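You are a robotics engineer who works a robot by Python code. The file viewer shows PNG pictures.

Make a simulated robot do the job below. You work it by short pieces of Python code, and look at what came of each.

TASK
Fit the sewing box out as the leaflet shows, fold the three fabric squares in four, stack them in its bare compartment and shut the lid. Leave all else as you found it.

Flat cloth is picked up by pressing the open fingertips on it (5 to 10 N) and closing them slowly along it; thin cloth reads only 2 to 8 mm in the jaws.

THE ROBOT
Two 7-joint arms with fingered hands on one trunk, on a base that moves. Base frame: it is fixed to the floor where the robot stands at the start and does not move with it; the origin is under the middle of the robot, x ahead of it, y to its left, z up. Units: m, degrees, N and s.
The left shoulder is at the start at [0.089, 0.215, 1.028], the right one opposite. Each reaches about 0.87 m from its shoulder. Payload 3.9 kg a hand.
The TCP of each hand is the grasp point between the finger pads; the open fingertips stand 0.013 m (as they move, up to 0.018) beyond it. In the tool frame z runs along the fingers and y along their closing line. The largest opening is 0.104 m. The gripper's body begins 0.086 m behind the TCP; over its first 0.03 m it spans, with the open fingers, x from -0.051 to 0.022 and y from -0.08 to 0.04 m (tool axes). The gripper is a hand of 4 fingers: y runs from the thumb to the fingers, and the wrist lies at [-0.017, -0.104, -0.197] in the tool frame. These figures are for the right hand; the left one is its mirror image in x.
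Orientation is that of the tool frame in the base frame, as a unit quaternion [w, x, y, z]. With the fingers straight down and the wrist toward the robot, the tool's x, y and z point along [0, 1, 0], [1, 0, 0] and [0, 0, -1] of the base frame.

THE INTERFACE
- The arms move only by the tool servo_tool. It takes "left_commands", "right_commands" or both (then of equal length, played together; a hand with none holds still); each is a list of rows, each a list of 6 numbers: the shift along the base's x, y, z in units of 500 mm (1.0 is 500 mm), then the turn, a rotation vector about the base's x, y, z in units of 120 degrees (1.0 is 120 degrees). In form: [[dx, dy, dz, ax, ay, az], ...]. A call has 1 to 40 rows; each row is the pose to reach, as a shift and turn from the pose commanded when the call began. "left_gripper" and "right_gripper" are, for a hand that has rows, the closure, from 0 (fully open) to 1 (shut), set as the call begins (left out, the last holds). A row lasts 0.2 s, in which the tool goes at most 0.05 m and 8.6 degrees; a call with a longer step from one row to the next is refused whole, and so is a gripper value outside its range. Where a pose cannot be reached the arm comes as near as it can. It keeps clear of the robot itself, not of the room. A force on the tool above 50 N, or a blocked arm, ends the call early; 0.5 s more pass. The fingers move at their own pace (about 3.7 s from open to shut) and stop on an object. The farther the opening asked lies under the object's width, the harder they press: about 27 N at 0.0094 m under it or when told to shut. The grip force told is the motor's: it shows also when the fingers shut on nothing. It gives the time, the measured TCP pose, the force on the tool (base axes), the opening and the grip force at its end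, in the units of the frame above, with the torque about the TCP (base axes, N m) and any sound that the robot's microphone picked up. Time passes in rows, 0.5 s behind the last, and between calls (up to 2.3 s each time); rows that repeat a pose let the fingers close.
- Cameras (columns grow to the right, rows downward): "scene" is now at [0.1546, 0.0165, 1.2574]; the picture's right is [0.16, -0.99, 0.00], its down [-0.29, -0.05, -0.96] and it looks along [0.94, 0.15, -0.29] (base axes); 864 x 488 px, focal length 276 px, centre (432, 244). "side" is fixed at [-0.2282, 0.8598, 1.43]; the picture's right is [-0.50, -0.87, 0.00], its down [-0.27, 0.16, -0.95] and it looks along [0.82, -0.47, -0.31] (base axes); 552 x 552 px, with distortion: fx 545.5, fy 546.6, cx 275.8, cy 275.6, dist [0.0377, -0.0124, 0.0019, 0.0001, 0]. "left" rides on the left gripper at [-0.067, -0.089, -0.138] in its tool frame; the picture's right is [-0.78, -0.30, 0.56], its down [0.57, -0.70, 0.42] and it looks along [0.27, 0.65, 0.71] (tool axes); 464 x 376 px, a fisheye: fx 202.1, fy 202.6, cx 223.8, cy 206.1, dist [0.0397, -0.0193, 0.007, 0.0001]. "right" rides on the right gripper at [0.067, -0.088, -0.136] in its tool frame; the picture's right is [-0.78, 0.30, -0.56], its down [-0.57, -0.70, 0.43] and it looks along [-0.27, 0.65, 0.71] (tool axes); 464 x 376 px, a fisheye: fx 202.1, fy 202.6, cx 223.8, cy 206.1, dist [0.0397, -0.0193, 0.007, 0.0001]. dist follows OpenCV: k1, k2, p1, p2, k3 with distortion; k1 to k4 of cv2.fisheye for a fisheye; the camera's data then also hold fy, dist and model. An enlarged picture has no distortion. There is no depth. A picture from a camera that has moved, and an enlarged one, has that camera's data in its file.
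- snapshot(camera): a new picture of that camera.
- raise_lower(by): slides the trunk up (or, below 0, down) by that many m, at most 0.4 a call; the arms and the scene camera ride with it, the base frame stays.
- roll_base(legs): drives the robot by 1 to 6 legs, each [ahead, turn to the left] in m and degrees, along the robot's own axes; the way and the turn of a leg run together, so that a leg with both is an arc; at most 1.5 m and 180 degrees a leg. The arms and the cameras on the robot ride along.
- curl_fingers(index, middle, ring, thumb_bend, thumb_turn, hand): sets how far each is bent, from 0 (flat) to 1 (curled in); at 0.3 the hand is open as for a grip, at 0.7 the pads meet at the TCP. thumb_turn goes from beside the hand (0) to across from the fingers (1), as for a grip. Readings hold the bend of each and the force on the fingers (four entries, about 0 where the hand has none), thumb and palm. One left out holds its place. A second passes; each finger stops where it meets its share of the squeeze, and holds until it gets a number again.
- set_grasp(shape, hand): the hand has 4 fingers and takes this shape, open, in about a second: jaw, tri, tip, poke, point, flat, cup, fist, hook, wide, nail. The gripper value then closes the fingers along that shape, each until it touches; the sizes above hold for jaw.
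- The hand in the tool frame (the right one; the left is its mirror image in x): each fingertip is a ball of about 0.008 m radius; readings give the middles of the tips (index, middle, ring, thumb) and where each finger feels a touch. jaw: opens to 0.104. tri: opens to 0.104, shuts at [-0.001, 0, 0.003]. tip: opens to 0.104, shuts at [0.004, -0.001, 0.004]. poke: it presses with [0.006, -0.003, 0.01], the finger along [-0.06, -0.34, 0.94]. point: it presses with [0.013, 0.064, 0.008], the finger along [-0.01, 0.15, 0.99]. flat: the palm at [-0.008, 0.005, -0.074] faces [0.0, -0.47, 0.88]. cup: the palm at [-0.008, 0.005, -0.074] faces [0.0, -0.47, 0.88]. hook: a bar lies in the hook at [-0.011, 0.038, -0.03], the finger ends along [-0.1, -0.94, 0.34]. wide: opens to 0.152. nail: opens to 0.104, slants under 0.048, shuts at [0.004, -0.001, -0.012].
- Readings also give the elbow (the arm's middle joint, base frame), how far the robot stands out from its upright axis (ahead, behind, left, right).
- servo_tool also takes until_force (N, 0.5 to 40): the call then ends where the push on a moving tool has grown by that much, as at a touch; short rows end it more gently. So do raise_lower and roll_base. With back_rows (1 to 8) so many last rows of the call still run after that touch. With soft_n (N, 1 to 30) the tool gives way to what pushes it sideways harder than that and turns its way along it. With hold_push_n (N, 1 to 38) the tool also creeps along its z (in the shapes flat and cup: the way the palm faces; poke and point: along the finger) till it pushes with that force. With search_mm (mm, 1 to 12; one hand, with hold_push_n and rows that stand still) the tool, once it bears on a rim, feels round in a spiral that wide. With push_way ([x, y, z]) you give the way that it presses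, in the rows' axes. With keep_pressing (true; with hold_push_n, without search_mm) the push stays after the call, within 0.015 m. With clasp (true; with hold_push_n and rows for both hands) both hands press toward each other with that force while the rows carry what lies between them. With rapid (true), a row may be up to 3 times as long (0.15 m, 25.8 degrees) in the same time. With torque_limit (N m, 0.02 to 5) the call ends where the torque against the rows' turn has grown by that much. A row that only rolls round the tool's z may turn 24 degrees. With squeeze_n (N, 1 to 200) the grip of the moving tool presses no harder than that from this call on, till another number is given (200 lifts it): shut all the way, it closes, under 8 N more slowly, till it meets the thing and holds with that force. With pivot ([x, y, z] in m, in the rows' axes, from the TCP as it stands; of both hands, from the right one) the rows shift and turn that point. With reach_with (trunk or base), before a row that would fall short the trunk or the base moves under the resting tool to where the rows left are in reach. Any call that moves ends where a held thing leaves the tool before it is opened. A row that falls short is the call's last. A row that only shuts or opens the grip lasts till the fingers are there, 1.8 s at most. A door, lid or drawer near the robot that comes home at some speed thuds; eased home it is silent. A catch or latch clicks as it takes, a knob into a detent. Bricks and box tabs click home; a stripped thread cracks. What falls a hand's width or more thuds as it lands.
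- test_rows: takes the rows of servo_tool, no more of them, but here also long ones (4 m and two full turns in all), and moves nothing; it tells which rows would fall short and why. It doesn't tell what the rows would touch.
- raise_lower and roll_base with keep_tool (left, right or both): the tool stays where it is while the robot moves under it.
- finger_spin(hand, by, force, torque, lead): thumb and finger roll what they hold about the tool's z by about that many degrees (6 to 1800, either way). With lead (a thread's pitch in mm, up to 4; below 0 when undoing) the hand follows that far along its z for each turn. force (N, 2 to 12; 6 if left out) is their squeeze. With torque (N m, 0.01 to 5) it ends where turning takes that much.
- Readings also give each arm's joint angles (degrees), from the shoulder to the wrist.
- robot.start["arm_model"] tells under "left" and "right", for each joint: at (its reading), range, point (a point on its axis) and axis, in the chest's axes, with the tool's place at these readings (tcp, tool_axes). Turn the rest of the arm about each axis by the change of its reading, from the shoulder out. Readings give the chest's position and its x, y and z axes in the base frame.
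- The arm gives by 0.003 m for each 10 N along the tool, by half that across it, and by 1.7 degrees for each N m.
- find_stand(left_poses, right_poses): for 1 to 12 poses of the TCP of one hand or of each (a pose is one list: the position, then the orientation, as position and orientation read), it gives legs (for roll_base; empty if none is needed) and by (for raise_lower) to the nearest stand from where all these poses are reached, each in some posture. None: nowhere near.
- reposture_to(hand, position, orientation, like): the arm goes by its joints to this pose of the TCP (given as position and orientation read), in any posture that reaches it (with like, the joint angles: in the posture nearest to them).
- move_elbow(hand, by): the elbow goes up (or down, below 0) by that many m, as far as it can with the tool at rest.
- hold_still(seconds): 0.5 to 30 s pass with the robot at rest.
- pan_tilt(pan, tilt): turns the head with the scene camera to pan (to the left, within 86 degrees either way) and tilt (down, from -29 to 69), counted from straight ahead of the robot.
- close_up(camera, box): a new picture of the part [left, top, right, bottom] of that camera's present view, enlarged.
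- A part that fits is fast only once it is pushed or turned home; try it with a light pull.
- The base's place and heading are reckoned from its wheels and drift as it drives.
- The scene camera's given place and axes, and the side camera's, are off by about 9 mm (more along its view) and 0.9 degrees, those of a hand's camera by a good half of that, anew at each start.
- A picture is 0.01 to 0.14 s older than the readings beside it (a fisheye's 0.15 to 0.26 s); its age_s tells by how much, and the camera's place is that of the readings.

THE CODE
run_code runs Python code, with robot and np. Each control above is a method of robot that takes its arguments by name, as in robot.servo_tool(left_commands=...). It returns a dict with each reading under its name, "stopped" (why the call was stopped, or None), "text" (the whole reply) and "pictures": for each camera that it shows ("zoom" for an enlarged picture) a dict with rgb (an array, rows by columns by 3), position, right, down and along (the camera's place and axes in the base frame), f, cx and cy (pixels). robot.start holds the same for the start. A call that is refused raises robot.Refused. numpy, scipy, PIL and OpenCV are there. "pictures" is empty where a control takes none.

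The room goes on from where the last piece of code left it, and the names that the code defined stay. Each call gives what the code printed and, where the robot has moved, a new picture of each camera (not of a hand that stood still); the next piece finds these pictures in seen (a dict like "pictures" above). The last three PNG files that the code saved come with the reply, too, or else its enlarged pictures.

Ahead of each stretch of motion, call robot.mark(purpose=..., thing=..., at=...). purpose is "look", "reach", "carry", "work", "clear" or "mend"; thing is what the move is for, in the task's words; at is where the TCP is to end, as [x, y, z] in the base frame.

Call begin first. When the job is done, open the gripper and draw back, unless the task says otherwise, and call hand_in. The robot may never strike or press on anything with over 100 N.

Request:
begin()

```text
The code runs in /workdir/runs/start0.
clock: 0.0
left_position: [0.5106, 0.2655, 1.185]
left_orientation: [-0.004, 0.708, 0.706, -0.001]
left_ft_force: [0.0, 0.0, 0.0]
left_wrist_torque: [0.0, 0.0, 0.0]
left_finger_gap: 0.1036
left_grasp_force: 0.0
left_shape: jaw
left_bend: [0.3, 0.3, 0.3, 0.3, 0.98]
left_finger forces: [0.0, 0.1, 0.0, 0.0, 0.0, 0.1]
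left_fingertips: [[-0.0123, 0.0592, 0.0031], [0.0107, 0.0597, 0.0037], [0.0349, 0.0593, -0.0002], [-0.0002, -0.0605, 0.0017]]
left_joint angles: [108.5, 88.1, -56.8, 104.7, 99.3, -98.5, 44.2]
left_elbow: [0.1959, 0.453, 1.1569]
right_position: [0.5837, -0.1588, 1.197]
right_orientation: [0.001, 0.705, 0.709, 0.0]
right_ft_force: [0.0, 0.0, 0.0]
right_wrist_torque: [0.0, 0.0, 0.0]
right_finger_gap: 0.1036
right_grasp_force: 0.1
right_shape: jaw
right_bend: [0.3, 0.3, 0.3, 0.3, 0.98]
right_finger forces: [0.1, 0.0, 0.0, 0.0, 0.0, 0.0]
right_fingertips: [[0.0122, 0.0585, 0.0028], [-0.0108, 0.0605, 0.0041], [-0.0346, 0.0588, -0.0008], [0.0004, -0.0596, 0.0011]]
right_joint angles: [113.2, 65.1, -61.3, 88.9, 90.1, -98.3, 49.5]
right_elbow: [0.279, -0.3739, 1.1809]
trunk travel left (down, up): [-0.455, 0.485]
robot x, y, heading: [0.0032, 0.0003, 0.0]
stands out: [0.66, 0.24, 0.52, 0.45]
chest position: [0.0001, -0.0001, 1.0022]
chest axes: [[1.0, 0.0, -0.0002], [0.0, 1.0, 0.0], [0.0002, 0.0, 1.0]]
head pan, tilt: [9.0, 16.9]
at 0 s; pictures: scene, right, left, side
```

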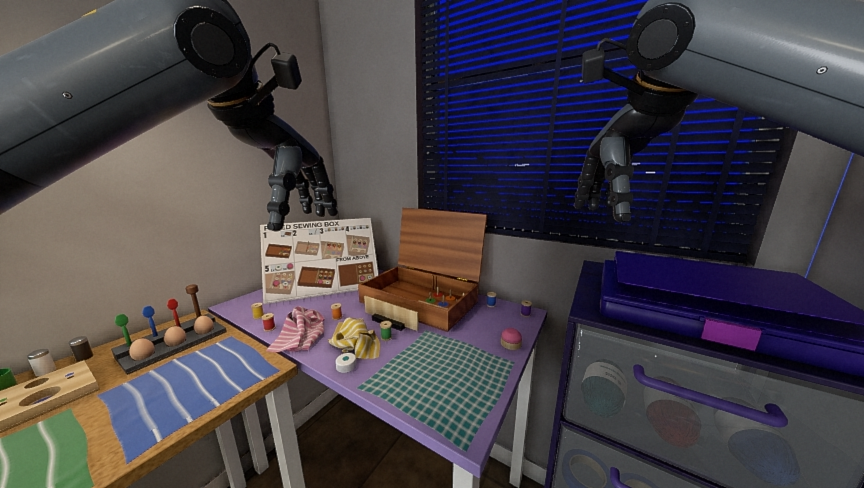

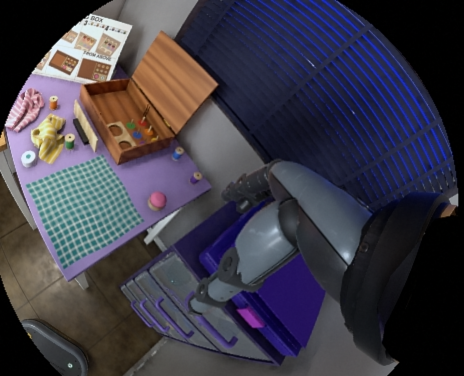

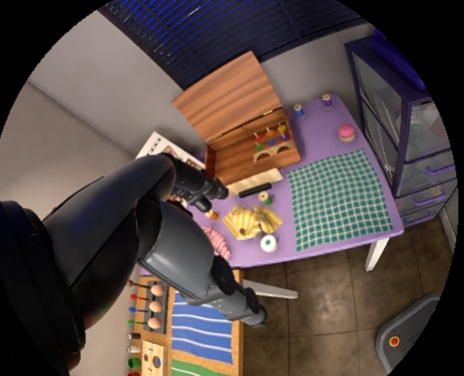

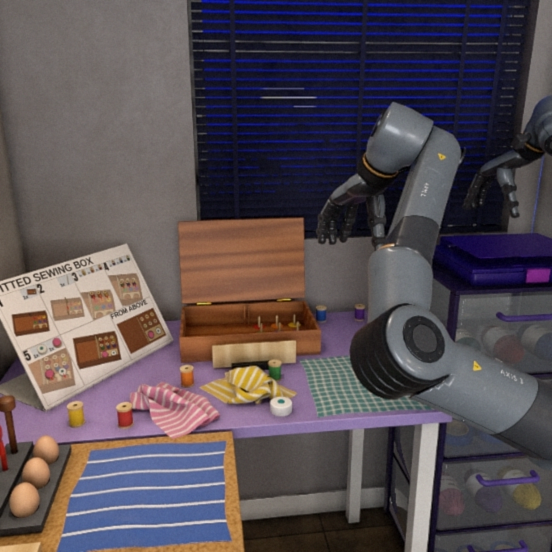

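```python
from PIL import Image
import cv2, json
def save(p,name): Image.fromarray(p['rgb']).save(name)
print(robot.start.keys())
for k,v in robot.start['pictures'].items(): print(k,{a:(b if a!='rgb' else b.shape) for a,b in v.items()})
def zoom(cam,box,name):
    r=robot.close_up(camera=cam,box=box); p=r['pictures']['zoom']; save(p,name); return p
z1=zoom('scene',[255,210,385,310],'z1.png')
z2=zoom('side',[0,235,180,415],'z2.png')
z3=zoom('scene',[350,200,540,360],'z3.png')
print({a:(b if a!='rgb' else b.shape) for a,b in z1.items()})
```

```text
dict_keys(['stopped', 'text', 'clock', 'left_position', 'left_orientation', 'left_ft_force', 'left_wrist_torque', 'left_finger_gap', 'left_grasp_force', 'left_shape', 'left_bend', 'left_finger forces', 'left_fingertips', 'left_joint angles', 'left_elbow', 'right_position', 'right_orientation', 'right_ft_force', 'right_wrist_torque', 'right_finger_gap', 'right_grasp_force', 'right_shape', 'right_bend', 'right_finger forces', 'right_fingertips', 'right_joint angles', 'right_elbow', 'trunk travel left (down, up)', 'robot x, y, heading', 'stands out', 'chest position', 'chest axes', 'head pan, tilt', 'pictures', 'arm_model'])
scene {'position': array([0.1546, 0.0165, 1.2574]), 'right': array([ 0.1557, -0.9878,  0.    ]), 'down': array([-0.288 , -0.0454, -0.9566]), 'along': array([ 0.9449,  0.1489, -0.2916]), 'f': 275.5, 'cx': 432.0, 'cy': 244.0, 'age_s': 0.024, 'rgb': (488, 864, 3)}
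right {'position': array([ 0.4958, -0.0929,  1.3341]), 'right': array([ 0.299 , -0.7724,  0.5603]), 'down': array([-0.6969, -0.5779, -0.4247]), 'along': array([ 0.6518, -0.2635, -0.7111]), 'f': 202.1, 'cx': 223.8, 'cy': 206.1, 'fy': 202.6, 'dist': array([ 0.0397, -0.0193,  0.007 ,  0.0001]), 'model': 'fisheye', 'age_s': 0.21, 'rgb': (376, 464, 3)}
left {'position': array([0.4226, 0.1983, 1.3244]), 'right': array([-0.3009, -0.7741, -0.5572]), 'down': array([-0.7027,  0.5749, -0.4191]), 'along': array([ 0.6447,  0.2655, -0.7169]), 'f': 202.1, 'cx': 223.8, 'cy': 206.1, 'fy': 202.6, 'dist': array([ 0.0397, -0.0193,  0.007 ,  0.0001]), 'model': 'fisheye', 'age_s': 0.197, 'rgb': (376, 464, 3)}
side {'position': array([-0.2282,  0.8598,  1.43  ]), 'right': array([-0.4985, -0.8669,  0.    ]), 'down': array([-0.2701,  0.1553, -0.9502]), 'along': array([ 0.8237, -0.4737, -0.3116]), 'f': 545.5, 'cx': 275.8, 'cy': 275.6, 'fy': 546.6, 'dist': array([ 0.0377, -0.0124,  0.0019,  0.0001,  0.    ]), 'model': 'radial', 'age_s': 0.097, 'rgb': (552, 552, 3)}
{'position': array([0.1546, 0.0165, 1.2574]), 'right': array([ 0.1557, -0.9878,  0.    ]), 'down': array([-0.288 , -0.0454, -0.9566]), 'along': array([ 0.9449,  0.1489, -0.2916]), 'f': 1344.4, 'cx': 978.6, 'cy': 165.9, 'age_s': 0.024, 'rgb': (488, 864, 3)}
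at 0 s; pictures: z1.png, z2.png, z3.png
```

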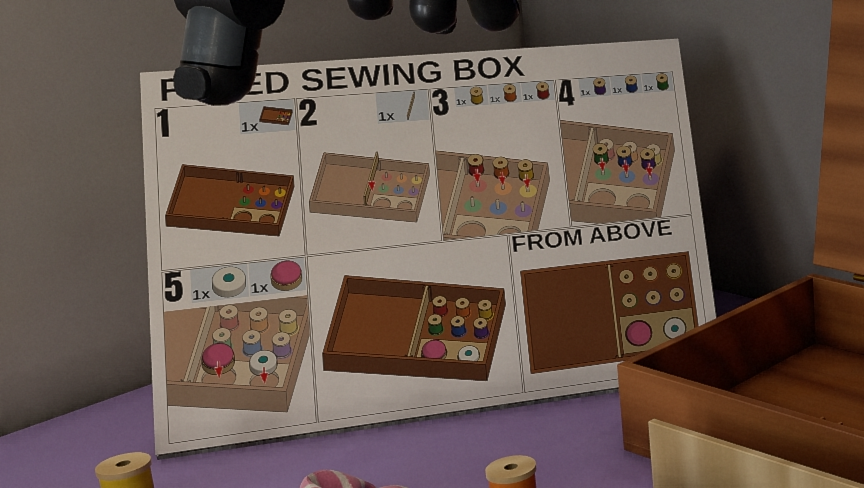

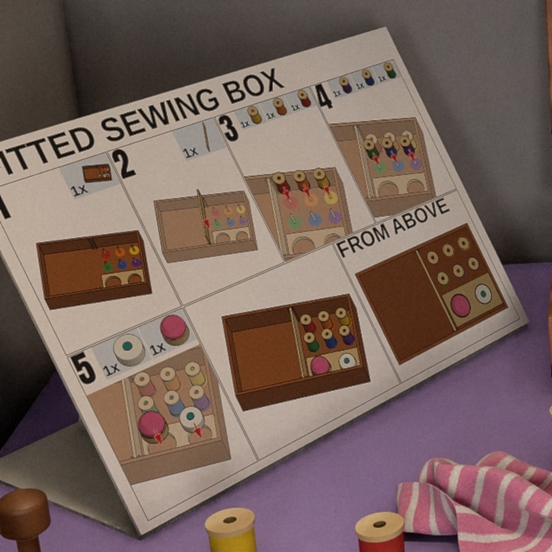

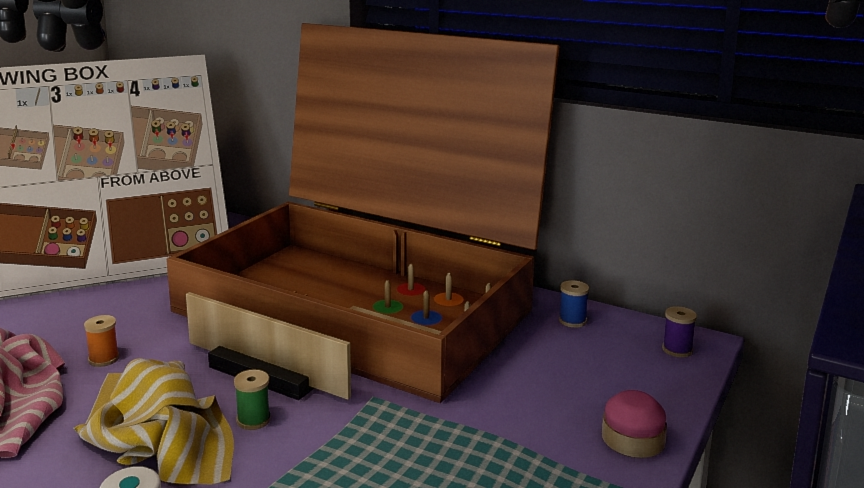

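```python
z1=zoom('scene',[295,220,380,265],'z1.png')
z2=zoom('scene',[262,255,378,300],'z2.png')
z3=zoom('scene',[240,290,420,390],'z3.png')
```

```text
at 0 s; pictures: z1.png, z2.png, z3.png
```

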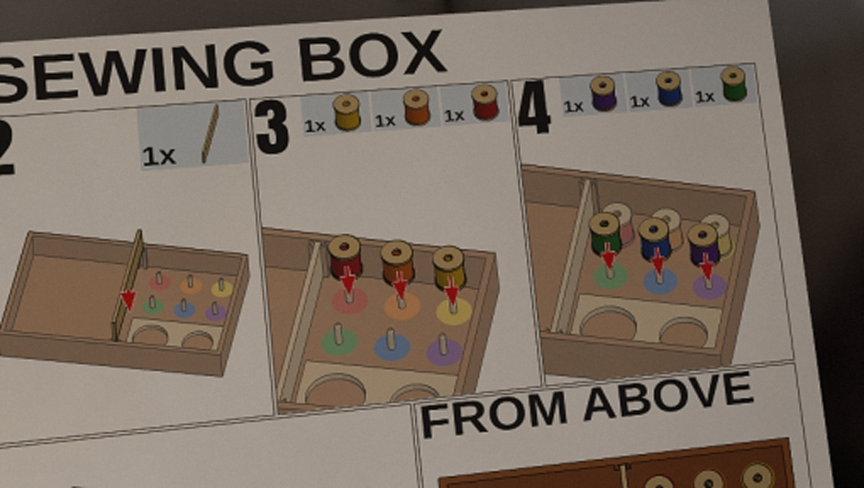

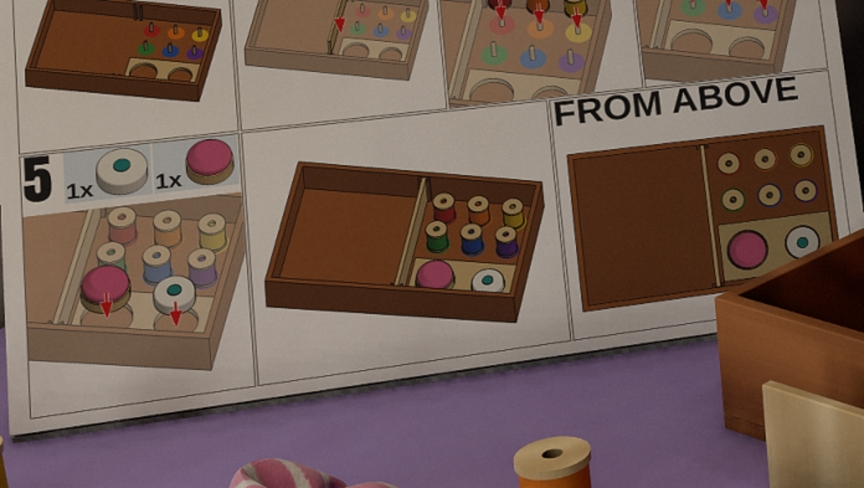

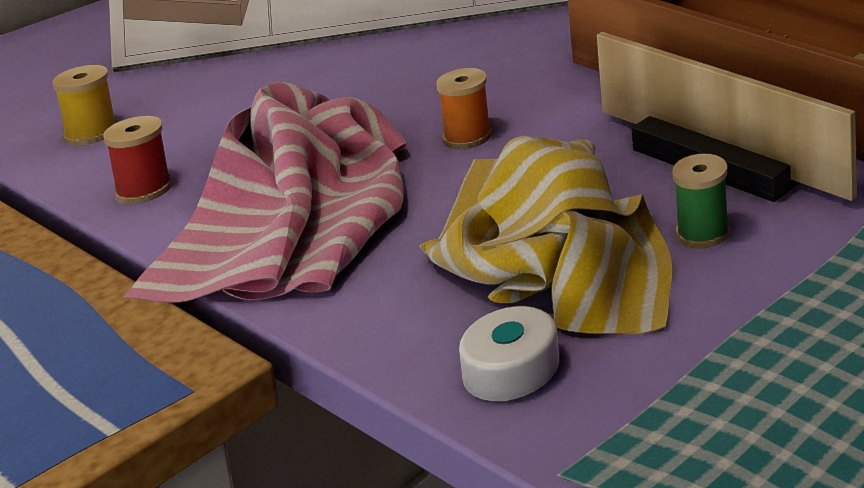

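```python
z4=zoom('side',[170,270,340,440],'z1.png')
z5=zoom('left',[190,80,380,270],'z2.png')
z6=zoom('right',[10,40,220,220],'z3.png')
print(json.dumps(robot.start['arm_model'],default=lambda o:o.tolist()))
```

```text
{"left": {"at": [108.52, 88.13, -56.79, 104.65, 99.31, -98.47, 44.22], "range": [[-66.0, 170.0], [-23.0, 147.0], [-147.0, 147.0], [2.0, 144.0], [-164.0, 164.0], [-115.0, 115.0], [-172.0, 172.0]], "point": [[0.0698, 0.1535, 0.0001], [0.0893, 0.215, 0.026], [0.1161, 0.2907, 0.0588], [0.1959, 0.4527, 0.1549], [0.2614, 0.3985, 0.2295], [0.4069, 0.2817, 0.3801], [0.4398, 0.2818, 0.336]], "axis": [[0.0001, -0.9553, -0.2956], [-0.3178, -0.2803, 0.9058], [-0.3095, -0.8723, -0.3785], [0.7568, 0.015, -0.6535], [-0.4787, 0.6935, -0.5385], [-0.5617, -0.7133, -0.4193], [-0.597, -0.0015, 0.8023]], "slides": [false, false, false, false, false, false, false], "tcp": [0.5101, 0.2654, 0.1829], "tool_axes": [[0.0029, 1.0, 0.0041], [1.0, -0.0029, -0.0061], [-0.0061, 0.0041, -1.0]]}, "right": {"at": [113.16, 65.14, -61.32, 88.91, 90.11, -98.28, 49.51], "range": [[-66.0, 170.0], [-23.0, 147.0], [-147.0, 147.0], [2.0, 144.0], [-164.0, 164.0], [-115.0, 115.0], [-172.0, 172.0]], "point": [[0.0698, -0.1536, 0.0001], [0.0887, -0.2146, 0.0274], [0.1421, -0.2694, 0.0683], [0.279, -0.3744, 0.1783], [0.3431, -0.3113, 0.2468], [0.4783, -0.176, 0.3914], [0.5115, -0.1759, 0.3476]], "axis": [[-0.0001, -0.9554, 0.2955], [0.3934, -0.2717, -0.8783], [0.6158, -0.6315, 0.4712], [-0.6728, -0.1102, 0.7316], [0.4217, 0.7553, 0.5016], [0.6091, -0.6458, 0.4604], [0.604, 0.0015, -0.797]], "slides": [false, false, false, false, false, false, false], "tcp": [0.5832, -0.159, 0.1951], "tool_axes": [[-0.0045, 1.0, -0.0016], [1.0, 0.0045, 0.0027], [0.0027, -0.0016, -1.0]]}}
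at 0 s; pictures: z1.png, z2.png, z3.png
```

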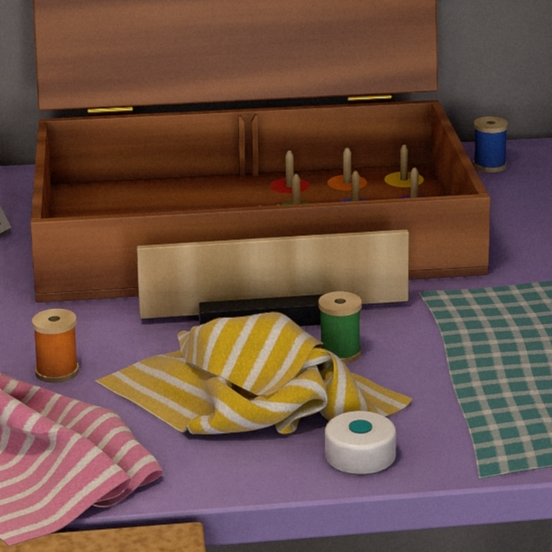

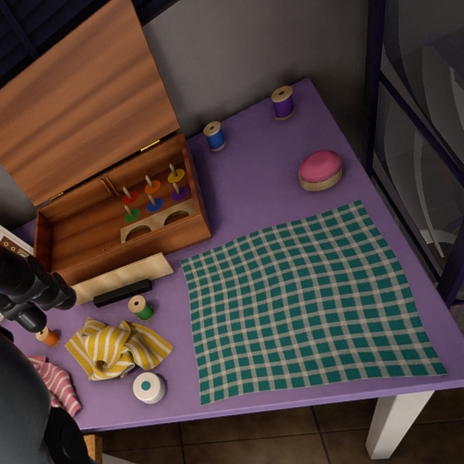

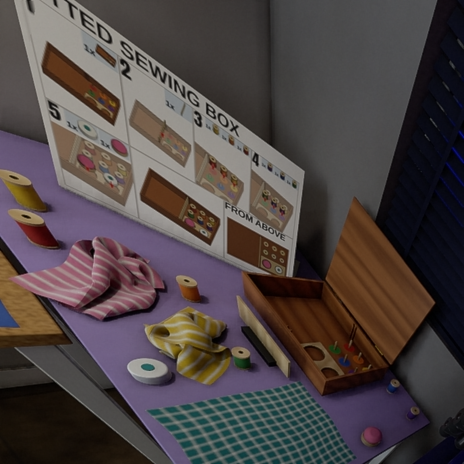

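```python
from scipy.spatial.transform import Rotation as Rot
from scipy.optimize import least_squares
np.set_printoptions(precision=4,suppress=True,linewidth=160)
def camR(p): return np.array([p['right'],p['down'],p['along']])
def ray(p,u,v):
    f=p['f']; fy=p.get('fy',f); x=(u-p['cx'])/f; y=(v-p['cy'])/fy
    m=p.get('model')
    if m=='fisheye':
        td=np.hypot(x,y); k=p['dist']; t=td
        for _ in range(20): t=td/(1+k[0]*t**2+k[1]*t**4+k[2]*t**6+k[3]*t**8)
        s=np.sin(t)/max(td,1e-9); d=np.array([x*s,y*s,np.cos(t)])
    elif m=='radial':
        K=np.array([[f,0,p['cx']],[0,fy,p['cy']],[0,0,1.]])
        q=cv2.undistortPoints(np.array([[[u,v]]],float),K,np.array(p['dist']))[0,0]; d=np.array([q[0],q[1],1])
    else: d=np.array([x,y,1.])
    d=camR(p).T@d
    return np.array(p['position'],float),d/np.linalg.norm(d)
def proj(p,P):
    P=np.asarray(P,float); sh=P.shape[:-1]
    c=(P.reshape(-1,3)-p['position'])@camR(p).T; f=p['f']; fy=p.get('fy',f); m=p.get('model')
    if m=='fisheye':
        r=np.hypot(c[:,0],c[:,1]); t=np.arctan2(r,c[:,2]); k=p['dist']
        td=t*(1+k[0]*t**2+k[1]*t**4+k[2]*t**6+k[3]*t**8); x=c[:,0]/np.maximum(r,1e-9)*td; y=c[:,1]/np.maximum(r,1e-9)*td
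    else:
        x=c[:,0]/c[:,2]; y=c[:,1]/c[:,2]
        if m=='radial':
            k=p['dist']; r2=x*x+y*y; g=1+k[0]*r2+k[1]*r2**2+k[4]*r2**3
            x,y=x*g+2*k[2]*x*y+k[3]*(r2+2*x*x), y*g+k[2]*(r2+2*y*y)+2*k[3]*x*y
    return np.stack([x*f+p['cx'],y*fy+p['cy']],-1).reshape(sh+(2,))
def onz(p,u,v,z):
    o,d=ray(p,u,v); return o+d*(z-o[2])/d[2]
def tri(*obs):
    A=np.zeros((3,3)); b=np.zeros(3); rs=[ray(*o) for o in obs]
    for o,d in rs:
        M=np.eye(3)-np.outer(d,d); A+=M; b+=M@o
    P=np.linalg.solve(A,b)
    return P,np.array([np.linalg.norm(np.cross(P-o,d)) for o,d in rs])
S0=robot.start['pictures']
zA=zoom('scene',[350,200,540,360],'z1.png'); zB=z3; zC=z4; zD=z5; zE=z6
pts={
'orange':[(zA,100,321),(zB,462,77),(zC,54,317),(zE,186,281)],
'green':[(zA,252,378),(zB,699,167),(zC,340,301),(zD,138,301),(zE,240,352)],
'blue':[(zA,574,286),(zC,491,122),(zD,212,128),(zE,394,384)],
'purple':[(zA,680,313),(zD,282,93),(zE,415,409)],
'tape':[(zB,508,332),(zC,360,426),(zD,146,385),(zE,148,367)],
'boxFR':[(zA,443,335),(zC,489,195),(zD,204,218),(zE,326,381)],
'boxFL':[(zA,167,256),(zC,32,219),(zE,243,272)],
'divR':[(zA,350,342),(zB,854,110),(zC,408,231),(zD,161,253)],
'divL':[(zA,187,294),(zB,598,34),(zC,138,246),(zE,237,296)],
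'tabBR':[(zA,743,338),(zD,309,78),(zE,430,421)],
'clothBL':[(zA,373,398),(zC,419,291),(zD,181,260),(zE,297,381)],
'clothFL':[(zB,559,476),(zC,479,477),(zD,201,404),(zE,149,410)],
}
for k,o in pts.items(): print(k,*tri(*o))
```

```text
orange [0.8983 0.4552 0.808 ] [0.0063 0.0065 0.0051 0.0091]
green [0.8169 0.2567 0.8104] [0.0042 0.0039 0.0045 0.0098 0.0107]
blue [ 1.057  -0.0489  0.8142] [0.0097 0.0072 0.014  0.0112]
purple [ 0.9922 -0.1553  0.83  ] [0.0142 0.0095 0.0151]
tape [0.6853 0.3183 0.7904] [0.0037 0.0028 0.0056 0.0068]
boxFR [0.8678 0.0842 0.8404] [0.0048 0.0066 0.0105 0.0091]
boxFL [1.0135 0.4288 0.8353] [0.0093 0.0048 0.0059]
divR [0.8657 0.1691 0.8259] [0.0023 0.0025 0.0031 0.004 ]
divL [0.9355 0.3709 0.829 ] [0.0071 0.0066 0.006  0.0093]
tabBR [ 1.0339 -0.2326  0.7835] [0.0149 0.01   0.0178]
clothBL [0.8667 0.1525 0.771 ] [0.0089 0.0059 0.0114 0.0115]
clothFL [0.6228 0.2626 0.7674] [0.0028 0.0025 0.0072 0.0069]
at 0 s; pictures: z1.png
```

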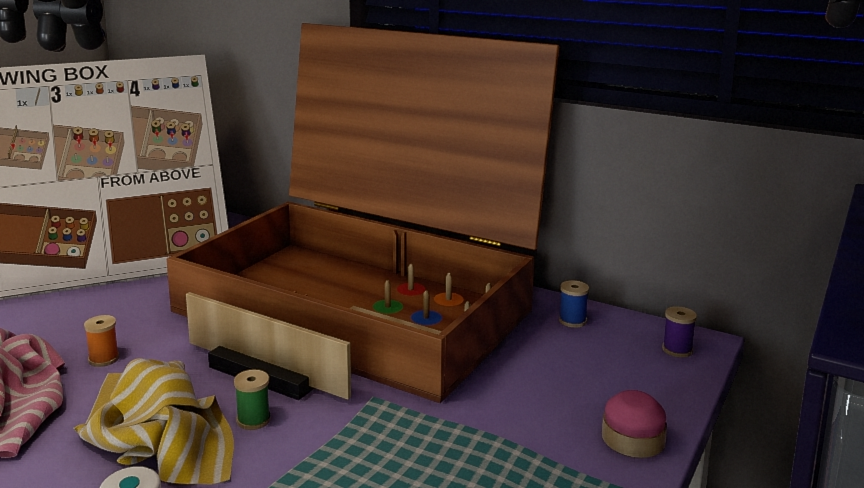

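```python
def ortho(p,z,x0,x1,y0,y1,res,name=None,grid=0.1,M=None):
    xs=np.arange(x1,x0,-res); ys=np.arange(y1,y0,-res)
    X,Y=np.meshgrid(xs,ys,indexing='ij'); P=np.stack([X,Y,np.full_like(X,z)],-1)
    if M is not None: P=M(P)
    uv=proj(p,P).astype(np.float32)
    front=((P-p['position'])@p['along'])>0.02
    uv[~front]=-10
    im=cv2.remap(p['rgb'],uv[...,0],uv[...,1],cv2.INTER_CUBIC)
    if grid:
        for gx in np.arange(np.ceil(x0/grid)*grid,x1,grid):
            r=int(round((x1-gx)/res)); o=im.copy(); cv2.line(o,(0,r),(im.shape[1],r),(255,255,255),1); im=cv2.addWeighted(o,.3,im,.7,0); cv2.putText(im,f'{gx:.2f}',(2,r-2),0,0.4,(255,255,0),1)
        for gy in np.arange(np.ceil(y0/grid)*grid,y1,grid):
            c=int(round((y1-gy)/res)); o=im.copy(); cv2.line(o,(c,0),(c,im.shape[0]),(255,255,255),1); im=cv2.addWeighted(o,.3,im,.7,0); cv2.putText(im,f'{gy:.2f}',(c+2,12),0,0.4,(255,255,0),1)
    if name: Image.fromarray(im).save(name)
    return im
ortho(S0['scene'],0.768,0.0,1.5,-0.8,1.1,0.002,'z1.png')
ortho(S0['left'],0.768,0.0,1.5,-0.8,1.1,0.002,'z2.png')
ortho(S0['left'],0.0,-0.3,1.5,-0.9,1.0,0.002,'z3.png')
```

```text
at 0 s; pictures: z1.png, z2.png, z3.png
```

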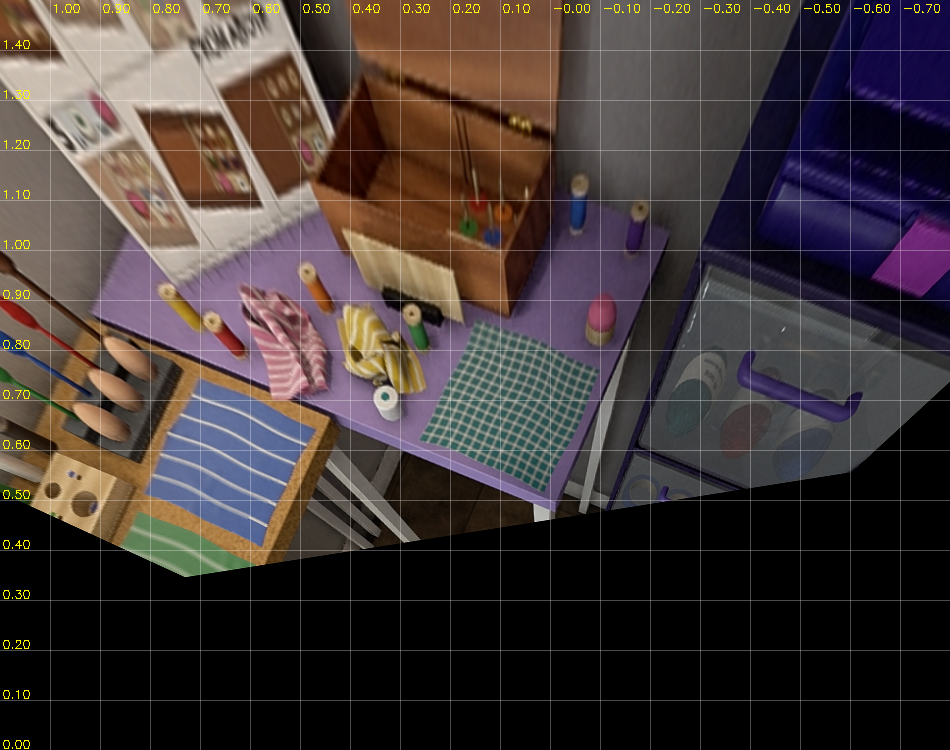

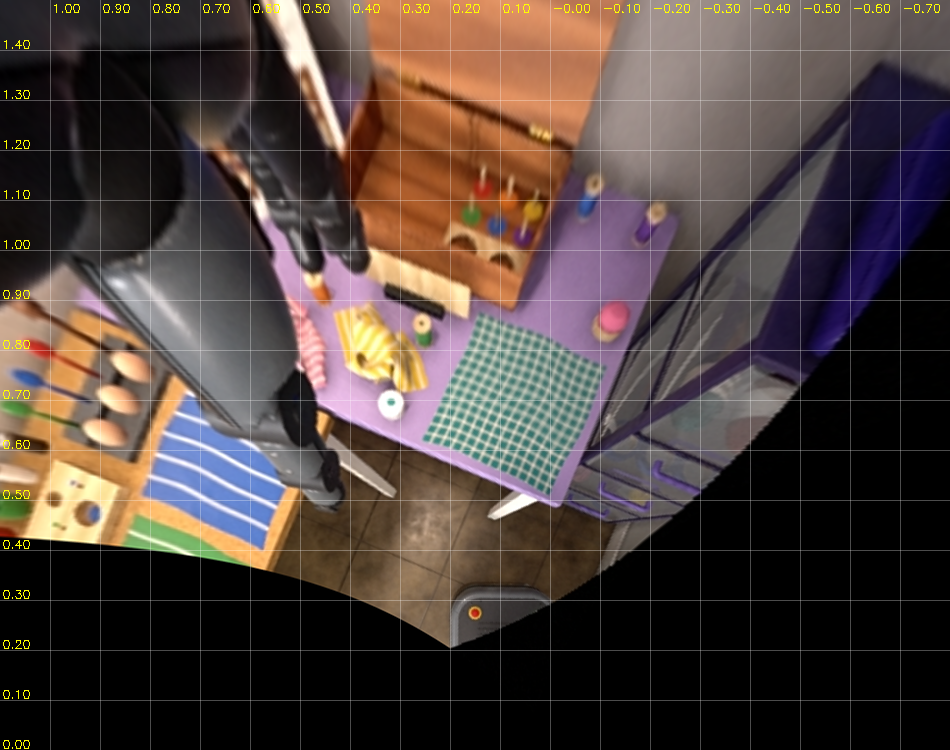

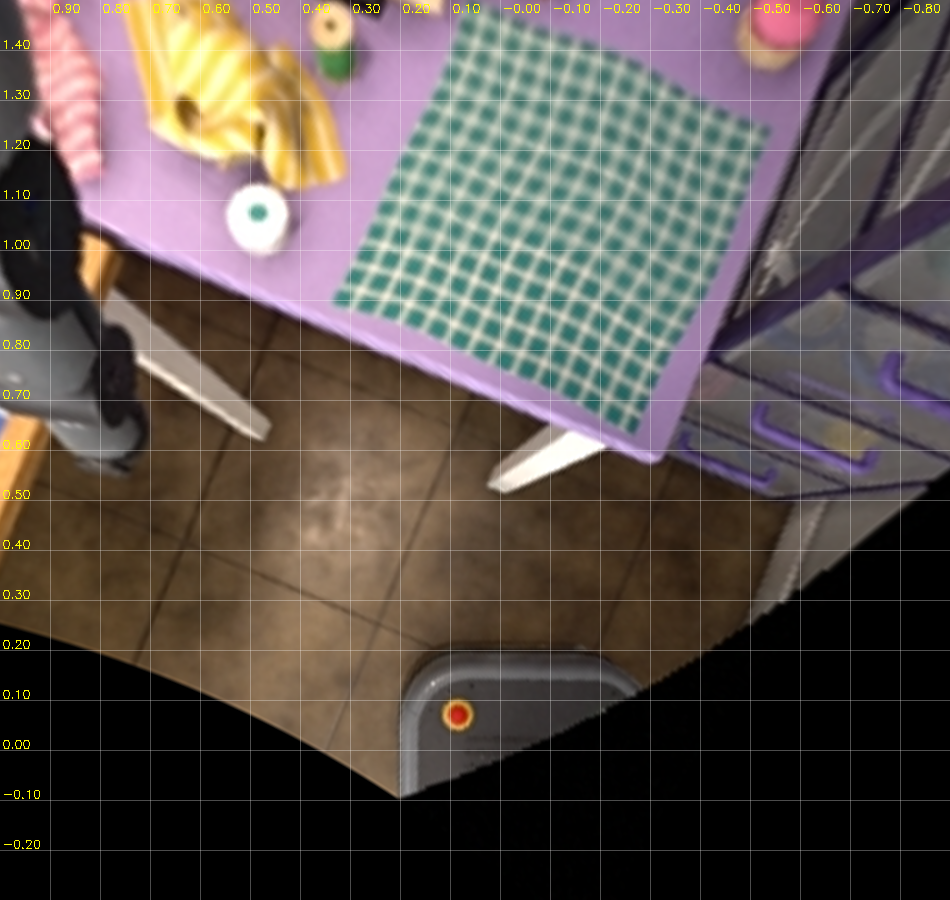

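```python
a1=zoom('scene',[500,230,864,436],'z1.png')
a2=zoom('side',[380,200,552,372],'z2.png')
a3=zoom('left',[300,20,464,184],'z3.png')
print([m for m in dir(robot) if not m.startswith('_')])
```

```text
['Refused', 'start']
at 0 s; pictures: z1.png, z2.png, z3.png
```

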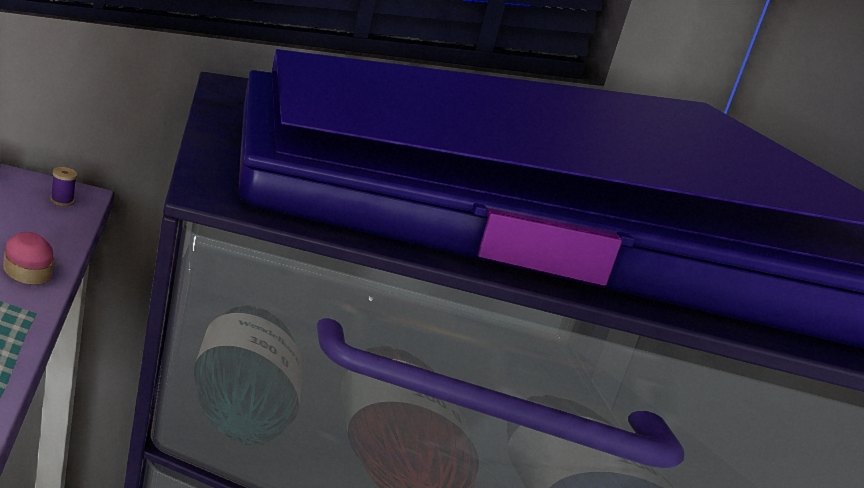

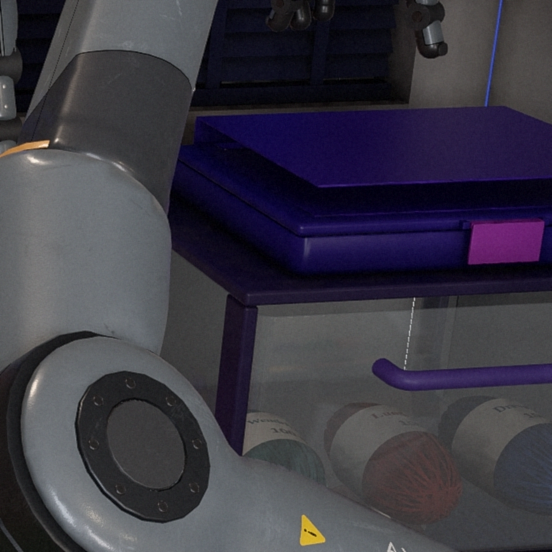

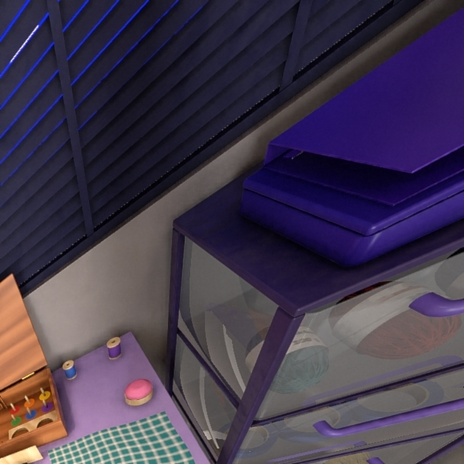

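```python
O0=np.array([0.49,-0.01]); th0=np.radians(-22.4)
def toT0(P):
    d=np.array(P[:2])-O0; return np.array([d[0]*np.cos(th0)+d[1]*np.sin(th0),-d[0]*np.sin(th0)+d[1]*np.cos(th0),P[2]])
for k,o in {'drawer FL':[(a1,165,206),(a2,246,294),(a3,295,308)],'drawer BL':[(a1,201,72),(a3,173,222)],'case topFL':[(a1,281,123),(a2,318,186),(a3,388,173)],'case topBL':[(a1,275,50),(a2,196,117),(a3,269,142)],'handle':[(a1,330,350),(a2,402,382),(a3,420,303)],
 'lidTL':[(zA,303,24),(S0['side'],179,220),(zE,355,197)],'lidTR':[(zA,558,45),(S0['side'],303,218),(zE,437,304)],'lidBL':[(zA,289,196),(zC,38,108),(zE,325,278)],'lidBR':[(zA,536,248),(zC,437,91),(zE,391,365)],'boxBR':[(zA,534,256),(zC,438,101),(zE,390,368)]}.items():
    P,e=tri(*o); print(k,P,toT0(P),e)
AM=robot.start['arm_model']
def fk(hand,q,chest=None):
    m=AM[hand]; R=np.eye(3); t=np.zeros(3); pts=[]
    for i in range(7):
        p=np.array(m['point'][i]); a=np.array(m['axis'][i]); a=a/np.linalg.norm(a)
        pts.append(R@p+t)
        Ri=Rot.from_rotvec(a*np.radians(q[i]-m['at'][i])).as_matrix()
        t=R@(p-Ri@p)+t; R=R@Ri
    tcp=R@np.array(m['tcp'])+t; Rt=R@np.array(m['tool_axes']).T
    return tcp,Rt,np.array(pts)
print(fk('left',AM['left']['at']))
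print(robot.start['text'])
```

```text
drawer FL [ 0.658  -0.1749  0.9707] [ 0.2182 -0.0884  0.9707] [0.0043 0.0069 0.0107]
drawer BL [ 1.0037 -0.3212  0.9734] [ 0.5935 -0.0919  0.9734] [0.0084 0.0084]
case topFL [ 0.6788 -0.2594  1.0418] [ 0.2695 -0.1586  1.0418] [0.0057 0.0047 0.01  ]
case topBL [ 0.8765 -0.3393  1.044 ] [ 0.4828 -0.1572  1.044 ] [0.0063 0.0085 0.0134]
handle [ 0.6024 -0.2887  0.8948] [ 0.2101 -0.2148  0.8948] [0.0083 0.0046 0.0114]
lidTL [1.2654 0.3237 1.0791] [0.5898 0.604  1.0791] [0.0152 0.009  0.0085]
lidTR [ 1.1324 -0.0179  1.0789] [0.597  0.2375 1.0789] [0.0081 0.0032 0.0059]
lidBL [1.2261 0.3433 0.8412] [0.546  0.6071 0.8412] [0.0162 0.0062 0.0113]
lidBR [ 1.0882 -0.0008  0.8418] [0.5496 0.2365 0.8418] [0.0103 0.0027 0.0084]
boxBR [ 1.0864 -0.0011  0.8315] [0.548  0.2355 0.8315] [0.0083 0.0033 0.0061]
(array([0.5101, 0.2654, 0.1829]), array([[ 0.0029,  1.    , -0.0061],
       [ 1.    , -0.0029,  0.0041],
       [ 0.0041, -0.0061, -1.    ]]), array([[0.0698, 0.1535, 0.0001],
       [0.0893, 0.215 , 0.026 ],
       [0.1161, 0.2907, 0.0588],
       [0.1959, 0.4527, 0.1549],
       [0.2614, 0.3985, 0.2295],
       [0.4069, 0.2817, 0.3801],
       [0.4398, 0.2818, 0.336 ]]))
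clock: 0.0
left_position: [0.5106, 0.2655, 1.185]
left_orientation: [-0.004, 0.708, 0.706, -0.001]
left_ft_force: [0.0, 0.0, 0.0]
left_wrist_torque: [0.0, 0.0, 0.0]
left_finger_gap: 0.1036
left_grasp_force: 0.0
left_shape: jaw
left_bend: [0.3, 0.3, 0.3, 0.3, 0.98]
left_finger forces: [0.0, 0.1, 0.0, 0.0, 0.0, 0.1]
left_fingertips: [[-0.0123, 0.0592, 0.0031], [0.0107, 0.0597, 0.0037], [0.0349, 0.0593, -0.0002], [-0.0002, -0.0605, 0.0017]]
left_joint angles: [108.5, 88.1, -56.8, 104.7, 99.3, -98.5, 44.2]
left_elbow: [0.1959, 0.453, 1.1569]
right_position: [0.5837, -0.1588, 1.197]
right_orientation: [0.001, 0.705, 0.709, 0.0]
right_ft_force: [0.0, 0.0, 0.0]
right_wrist_torque: [0.0, 0.0, 0.0]
right_finger_gap: 0.1036
right_grasp_force: 0.1
right_shape: jaw
right_bend: [0.3, 0.3, 0.3, 0.3, 0.98]
right_finger forces: [0.1, 0.0, 0.0, 0.0, 0.0, 0.0]
right_fingertips: [[0.0122, 0.0585, 0.0028], [-0.0108, 0.0605, 0.0041], [-0.0346, 0.0588, -0.0008], [0.0004, -0.0596, 0.0011]]
right_joint angles: [113.2, 65.1, -61.3, 88.9, 90.1, -98.3, 49.5]
right_elbow: [0.279, -0.3739, 1.1809]
trunk travel left (down, up): [-0.455, 0.485]
robot x, y, heading: [0.0032, 0.0003, 0.0]
stands out: [0.66, 0.24, 0.52, 0.45]
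chest position: [0.0001, -0.0001, 1.0022]
chest axes: [[1.0, 0.0, -0.0002], [0.0, 1.0, 0.0], [0.0002, 0.0, 1.0]]
head pan, tilt: [9.0, 16.9]
at 0 s; pictures: none, as the robot has not moved
```

```python
def Rdown(yaw):
    a=np.radians(yaw); y=np.array([np.cos(a),np.sin(a),0]); z=np.array([0,0,-1.]); return np.stack([np.cross(y,z),y,z],1)
def ik(hand,p,R,q0=None,wq=0.002,qref=None):
    m=AM[hand]; lo=np.array(m['range'])[:,0]+2; hi=np.array(m['range'])[:,1]-2
    q0=np.clip(np.array(m['at'] if q0 is None else q0,float),lo+.01,hi-.01); qref=q0 if qref is None else np.array(qref)
    def f(q):
        t,Rt,_=fk(hand,q); return np.r_[(t-p),0.2*Rot.from_matrix(Rt@R.T).as_rotvec(),wq*np.radians(q-qref)]
    s=least_squares(f,q0,bounds=(lo,hi),x_scale=50,max_nfev=60); e=f(s.x)
    return s.x,np.linalg.norm(e[:3]),np.degrees(np.linalg.norm(e[3:6])/0.2)
tests={'left':[('div',.27,.43,.82,0),('divin',.43,.405,.83,-90),('yel',.05,.81,.8,0),('yel-45',.05,.81,.8,-45),('red',.03,.71,.8,-45),('pegY',.505,.27,.81,-45),('pegY90',.505,.27,.81,-90),('pegR',.505,.375,.81,-45),('pegR90',.505,.375,.81,-90),('cl',.03,.3,.77,0),('cl-90',.03,.3,.77,-90),('cl2',.29,.3,.77,-45),('comp',.43,.5,.79,-45),('up',.15,.3,1.08,0)],
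'right':[('purple',.52,.057,.8,45),('purple0',.52,.057,.8,0),('blue',.54,.18,.8,45),('blue90',.54,.18,.8,80),('pin',.35,.04,.79,20),('pegP',.45,.27,.81,45),('pegG',.45,.375,.81,45),('cl',.03,.03,.77,0),('cl90',.03,.03,.77,90),('cl2',.29,.03,.77,0),('up',.15,.03,1.08,0)]}
for (su,sv,cz) in [(-.27,.22,1.0),(-.27,.22,1.15)]:
    print(su,sv,cz)
    for h,L in tests.items():
        for n,u,v,z,yw in L:
            q,e,ea=ik(h,np.array([u-su,v-sv,z-cz]),Rdown(yw))
            el=fk(h,q)[2][3]+[su,sv,cz]
            print('  ',h,n,q.round(0),round(e,3),round(ea,1),'elbow',el.round(2))
K0={}
for n,(c,b) in {'sideBoxL':('side',[172,285,264,377]),'sideBoxR':('side',[240,285,332,377]),'sceneBox':('scene',[350,255,494,336]),'leftBox':('left',[225,110,302,187]),'rightBox':('right',[100,100,177,177])}.items():
    K0[n]=zoom(c,b,n+'.png')
```

```text
-0.27 0.22 1.0
   left div [ 70.  90. -75. 135.  55. -61.  74.] 0.0 0.0 elbow [-0.07  0.7   1.06]
   left divin [ 78.  39. -49.  43. 107. -89. -70.] 0.0 0.0 elbow [0.1  0.53 1.01]
   left yel [ 63. 145. -92. 120. 132. -31. -32.] 0.0 0.1 elbow [-0.32  0.65  1.15]
   left yel-45 [ 121.  143. -123.  100.  121.  -78.  -69.] 0.0 0.0 elbow [-0.3   0.7   1.01]
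   left red [ 74. 145. -94. 123. 144. -56. -72.] 0.0 0.1 elbow [-0.33  0.66  1.13]
   left pegY [ 84.  28. -66.  46.  92. -56. -14.] 0.0 0.0 elbow [0.11 0.47 1.01]
   left pegY90 [ 86.  16. -41.  21.  92. -77. -72.] 0.027 8.6 elbow [0.11 0.41 1.01]
   left pegR [ 79.  39. -62.  50.  96. -59. -23.] 0.0 0.0 elbow [0.1  0.53 1.  ]
   left pegR90 [ 84.  24. -39.  21.  92. -83. -80.] 0.026 8.4 elbow [0.11 0.46 1.01]
   left cl [ -27.  -13.  -63.  142.  -57. -101.   16.] 0.016 6.3 elbow [-0.31  0.35  0.75]
   left cl-90 [   9.   21.  -16.  142.   72. -113.  -25.] 0.033 9.4 elbow [-0.12  0.54  0.74]
   left cl2 [ 69.  69. -75. 120.  68. -46.  29.] 0.0 0.0 elbow [0.01 0.66 1.01]
   left comp [ 66.  65. -60.  77. 102. -56. -25.] 0.0 0.0 elbow [0.02 0.65 1.  ]
   left up [111.  78. -58. 134. 101. -95.  83.] 0.0 0.0 elbow [-0.04  0.64  1.17]
   right purple [ 81.  31. -58.  35.  95. -61. -31.] 0.0 0.1 elbow [ 0.11 -0.05  1.  ]
   right purple0 [ 82.  42. -79.  64.  67. -55.  48.] 0.0 0.0 elbow [ 0.09 -0.1   1.01]
   right blue [ 87.  14. -60.  21.  91. -55. -26.] 0.01 3.0 elbow [0.11 0.04 1.01]
   right blue90 [ 86.  15. -44.  21.  91. -67. -64.] 0.036 11.1 elbow [0.11 0.03 1.01]
   right pin [ 71.  75. -77. 114.  64. -49.  46.] 0.0 0.0 elbow [-0.01 -0.23  1.03]
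   right pegP [ 84.  29. -72.  65.  82. -52.  10.] 0.0 0.0 elbow [ 0.11 -0.03  1.01]
   right pegG [ 91.   6. -72.  39.  85. -52.   6.] 0.0 0.0 elbow [0.1  0.09 1.01]
   right cl [ -16.  -21.  -37.  142.  -49. -109.   -4.] 0.047 16.0 elbow [-0.24  0.12  0.74]
   right cl90 [-64. 108.  58. 142. 133. -49. -59.] 0.012 4.5 elbow [-0.19 -0.28  1.09]
   right cl2 [ 67.  81. -79. 129.  46. -60.  79.] 0.0 0.0 elbow [-0.04 -0.25  1.03]
   right up [110. 102. -59. 138. 106. -88.  65.] 0.0 0.0 elbow [-0.14 -0.26  1.14]
-0.27 0.22 1.15
   left div [ 49.  77. -78. 124.  28. -55.  83.] 0.0 0.0 elbow [-0.05  0.7   1.13]
   left divin [ 72.  25. -44.  24.  98. -82. -86.] 0.001 0.4 elbow [0.1  0.48 1.1 ]
   left yel [  44.  124. -109.  114.   58.   13.   35.] 0.0 0.0 elbow [-0.23  0.7   1.27]
   left yel-45 [  97.  116. -141.   86.  162.  -51. -103.] 0.0 0.1 elbow [-0.2   0.72  1.23]
   left red [ 113.  145. -143.  116.  116.  -49.  -71.] 0.0 0.0 elbow [-0.32  0.69  1.17]
   left pegY [ 75.  12. -63.  22.  92. -46. -30.] 0.003 0.7 elbow [0.1  0.41 1.09]
   left pegY90 [ 75.  12. -45.  21.  91. -64. -79.] 0.037 11.1 elbow [0.1  0.41 1.1 ]
   left pegR [ 71.  23. -58.  27.  95. -50. -39.] 0.001 0.1 elbow [0.1  0.47 1.09]
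   left pegR90 [ 72.  20. -42.  21.  91. -70. -86.] 0.036 10.9 elbow [0.1  0.45 1.1 ]
   left cl [ 10.  53. -81. 142. -20. -89.  88.] 0.0 0.0 elbow [-0.15  0.65  0.96]
   left cl-90 [ -6.  49. -36. 142.  55. -70. -35.] 0.001 0.1 elbow [-0.2   0.65  0.95]
   left cl2 [ 53.  58. -79. 108.  47. -36.  32.] 0.0 0.0 elbow [0.01 0.64 1.07]
   left comp [ 56.  54. -61.  66.  99. -45. -34.] 0.0 0.0 elbow [0.03 0.62 1.08]
   left up [  65.   55.  -38.  142.   68. -113.   85.] 0.017 4.7 elbow [0.05 0.62 1.13]
   right purple [ 71.  20. -53.  21.  92. -49. -43.] 0.009 2.5 elbow [ 0.1  -0.01  1.09]
   right purple0 [ 71.  31. -85.  50.  61. -41.  50.] 0.0 0.0 elbow [ 0.09 -0.07  1.09]
   right blue [ 75.  10. -65.  21.  91. -39. -29.] 0.024 5.9 elbow [0.1  0.04 1.09]
   right blue90 [ 74.  11. -48.  21.  91. -53. -70.] 0.049 13.6 elbow [0.1  0.03 1.09]
   right pin [ 54.  64. -78. 103.  43. -39.  52.] 0.0 0.0 elbow [-0.   -0.22  1.1 ]
   right pegP [ 74.  19. -78.  53.  79. -39.   5.] 0.0 0.0 elbow [ 0.1  -0.    1.09]
   right pegG [ 82.  -6. -81.  21.  89. -37.  -3.] 0.007 1.8 elbow [0.07 0.13 1.09]
   right cl [-59. -21. -33. 142. -24. -57. -14.] 0.01 2.0 elbow [-0.39  0.14  0.98]
   right cl90 [-13.  79. -22. 142.  83. -51. -50.] 0.0 0.1 elbow [-0.21 -0.29  1.08]
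   right cl2 [ 49.  68. -81. 114.  23. -53.  85.] 0.0 0.0 elbow [-0.03 -0.24  1.09]
   right up [  40.   62.   -9.  142.   72. -113.   64.] 0.027 7.6 elbow [-0.03 -0.23  1.08]
at 0 s; pictures: sceneBox.png, leftBox.png, rightBox.png
```

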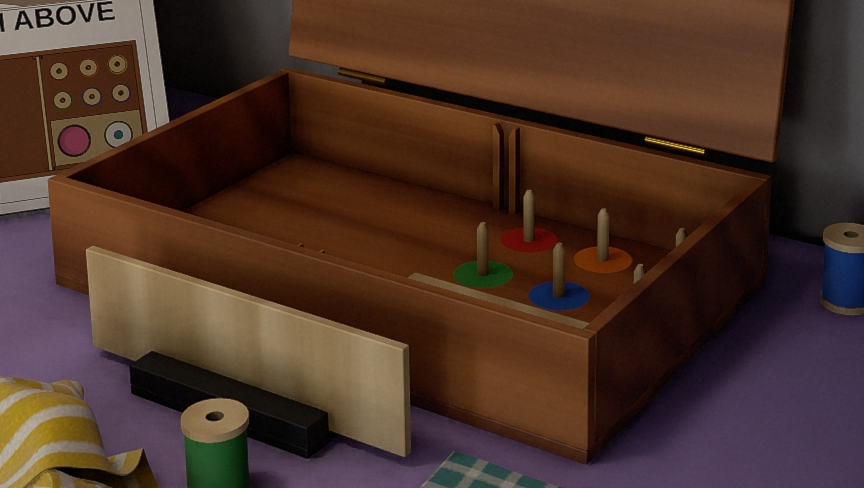

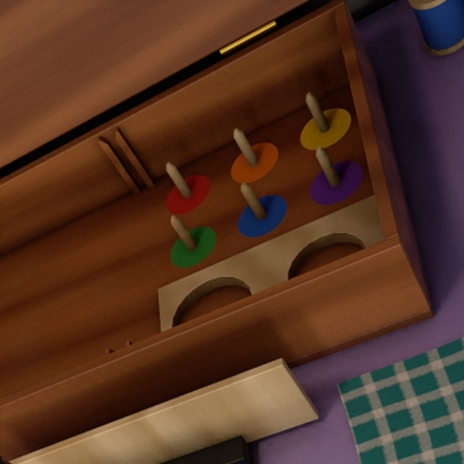

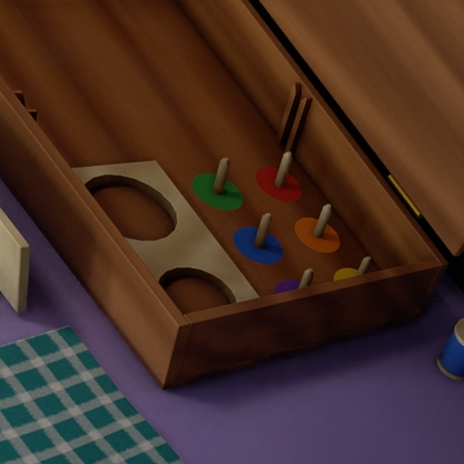

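```python
def big(p,name,s=2):
    Image.fromarray(cv2.resize(p['rgb'],None,fx=s,fy=s,interpolation=cv2.INTER_CUBIC)).save(name)
big(K0['sideBoxL'],'z1.png',2); big(K0['sideBoxR'],'z2.png',2)
K0['hand']=zoom('scene',[520,60,760,230],'z3.png')
```

```text
at 0 s; pictures: z1.png, z2.png, z3.png
```

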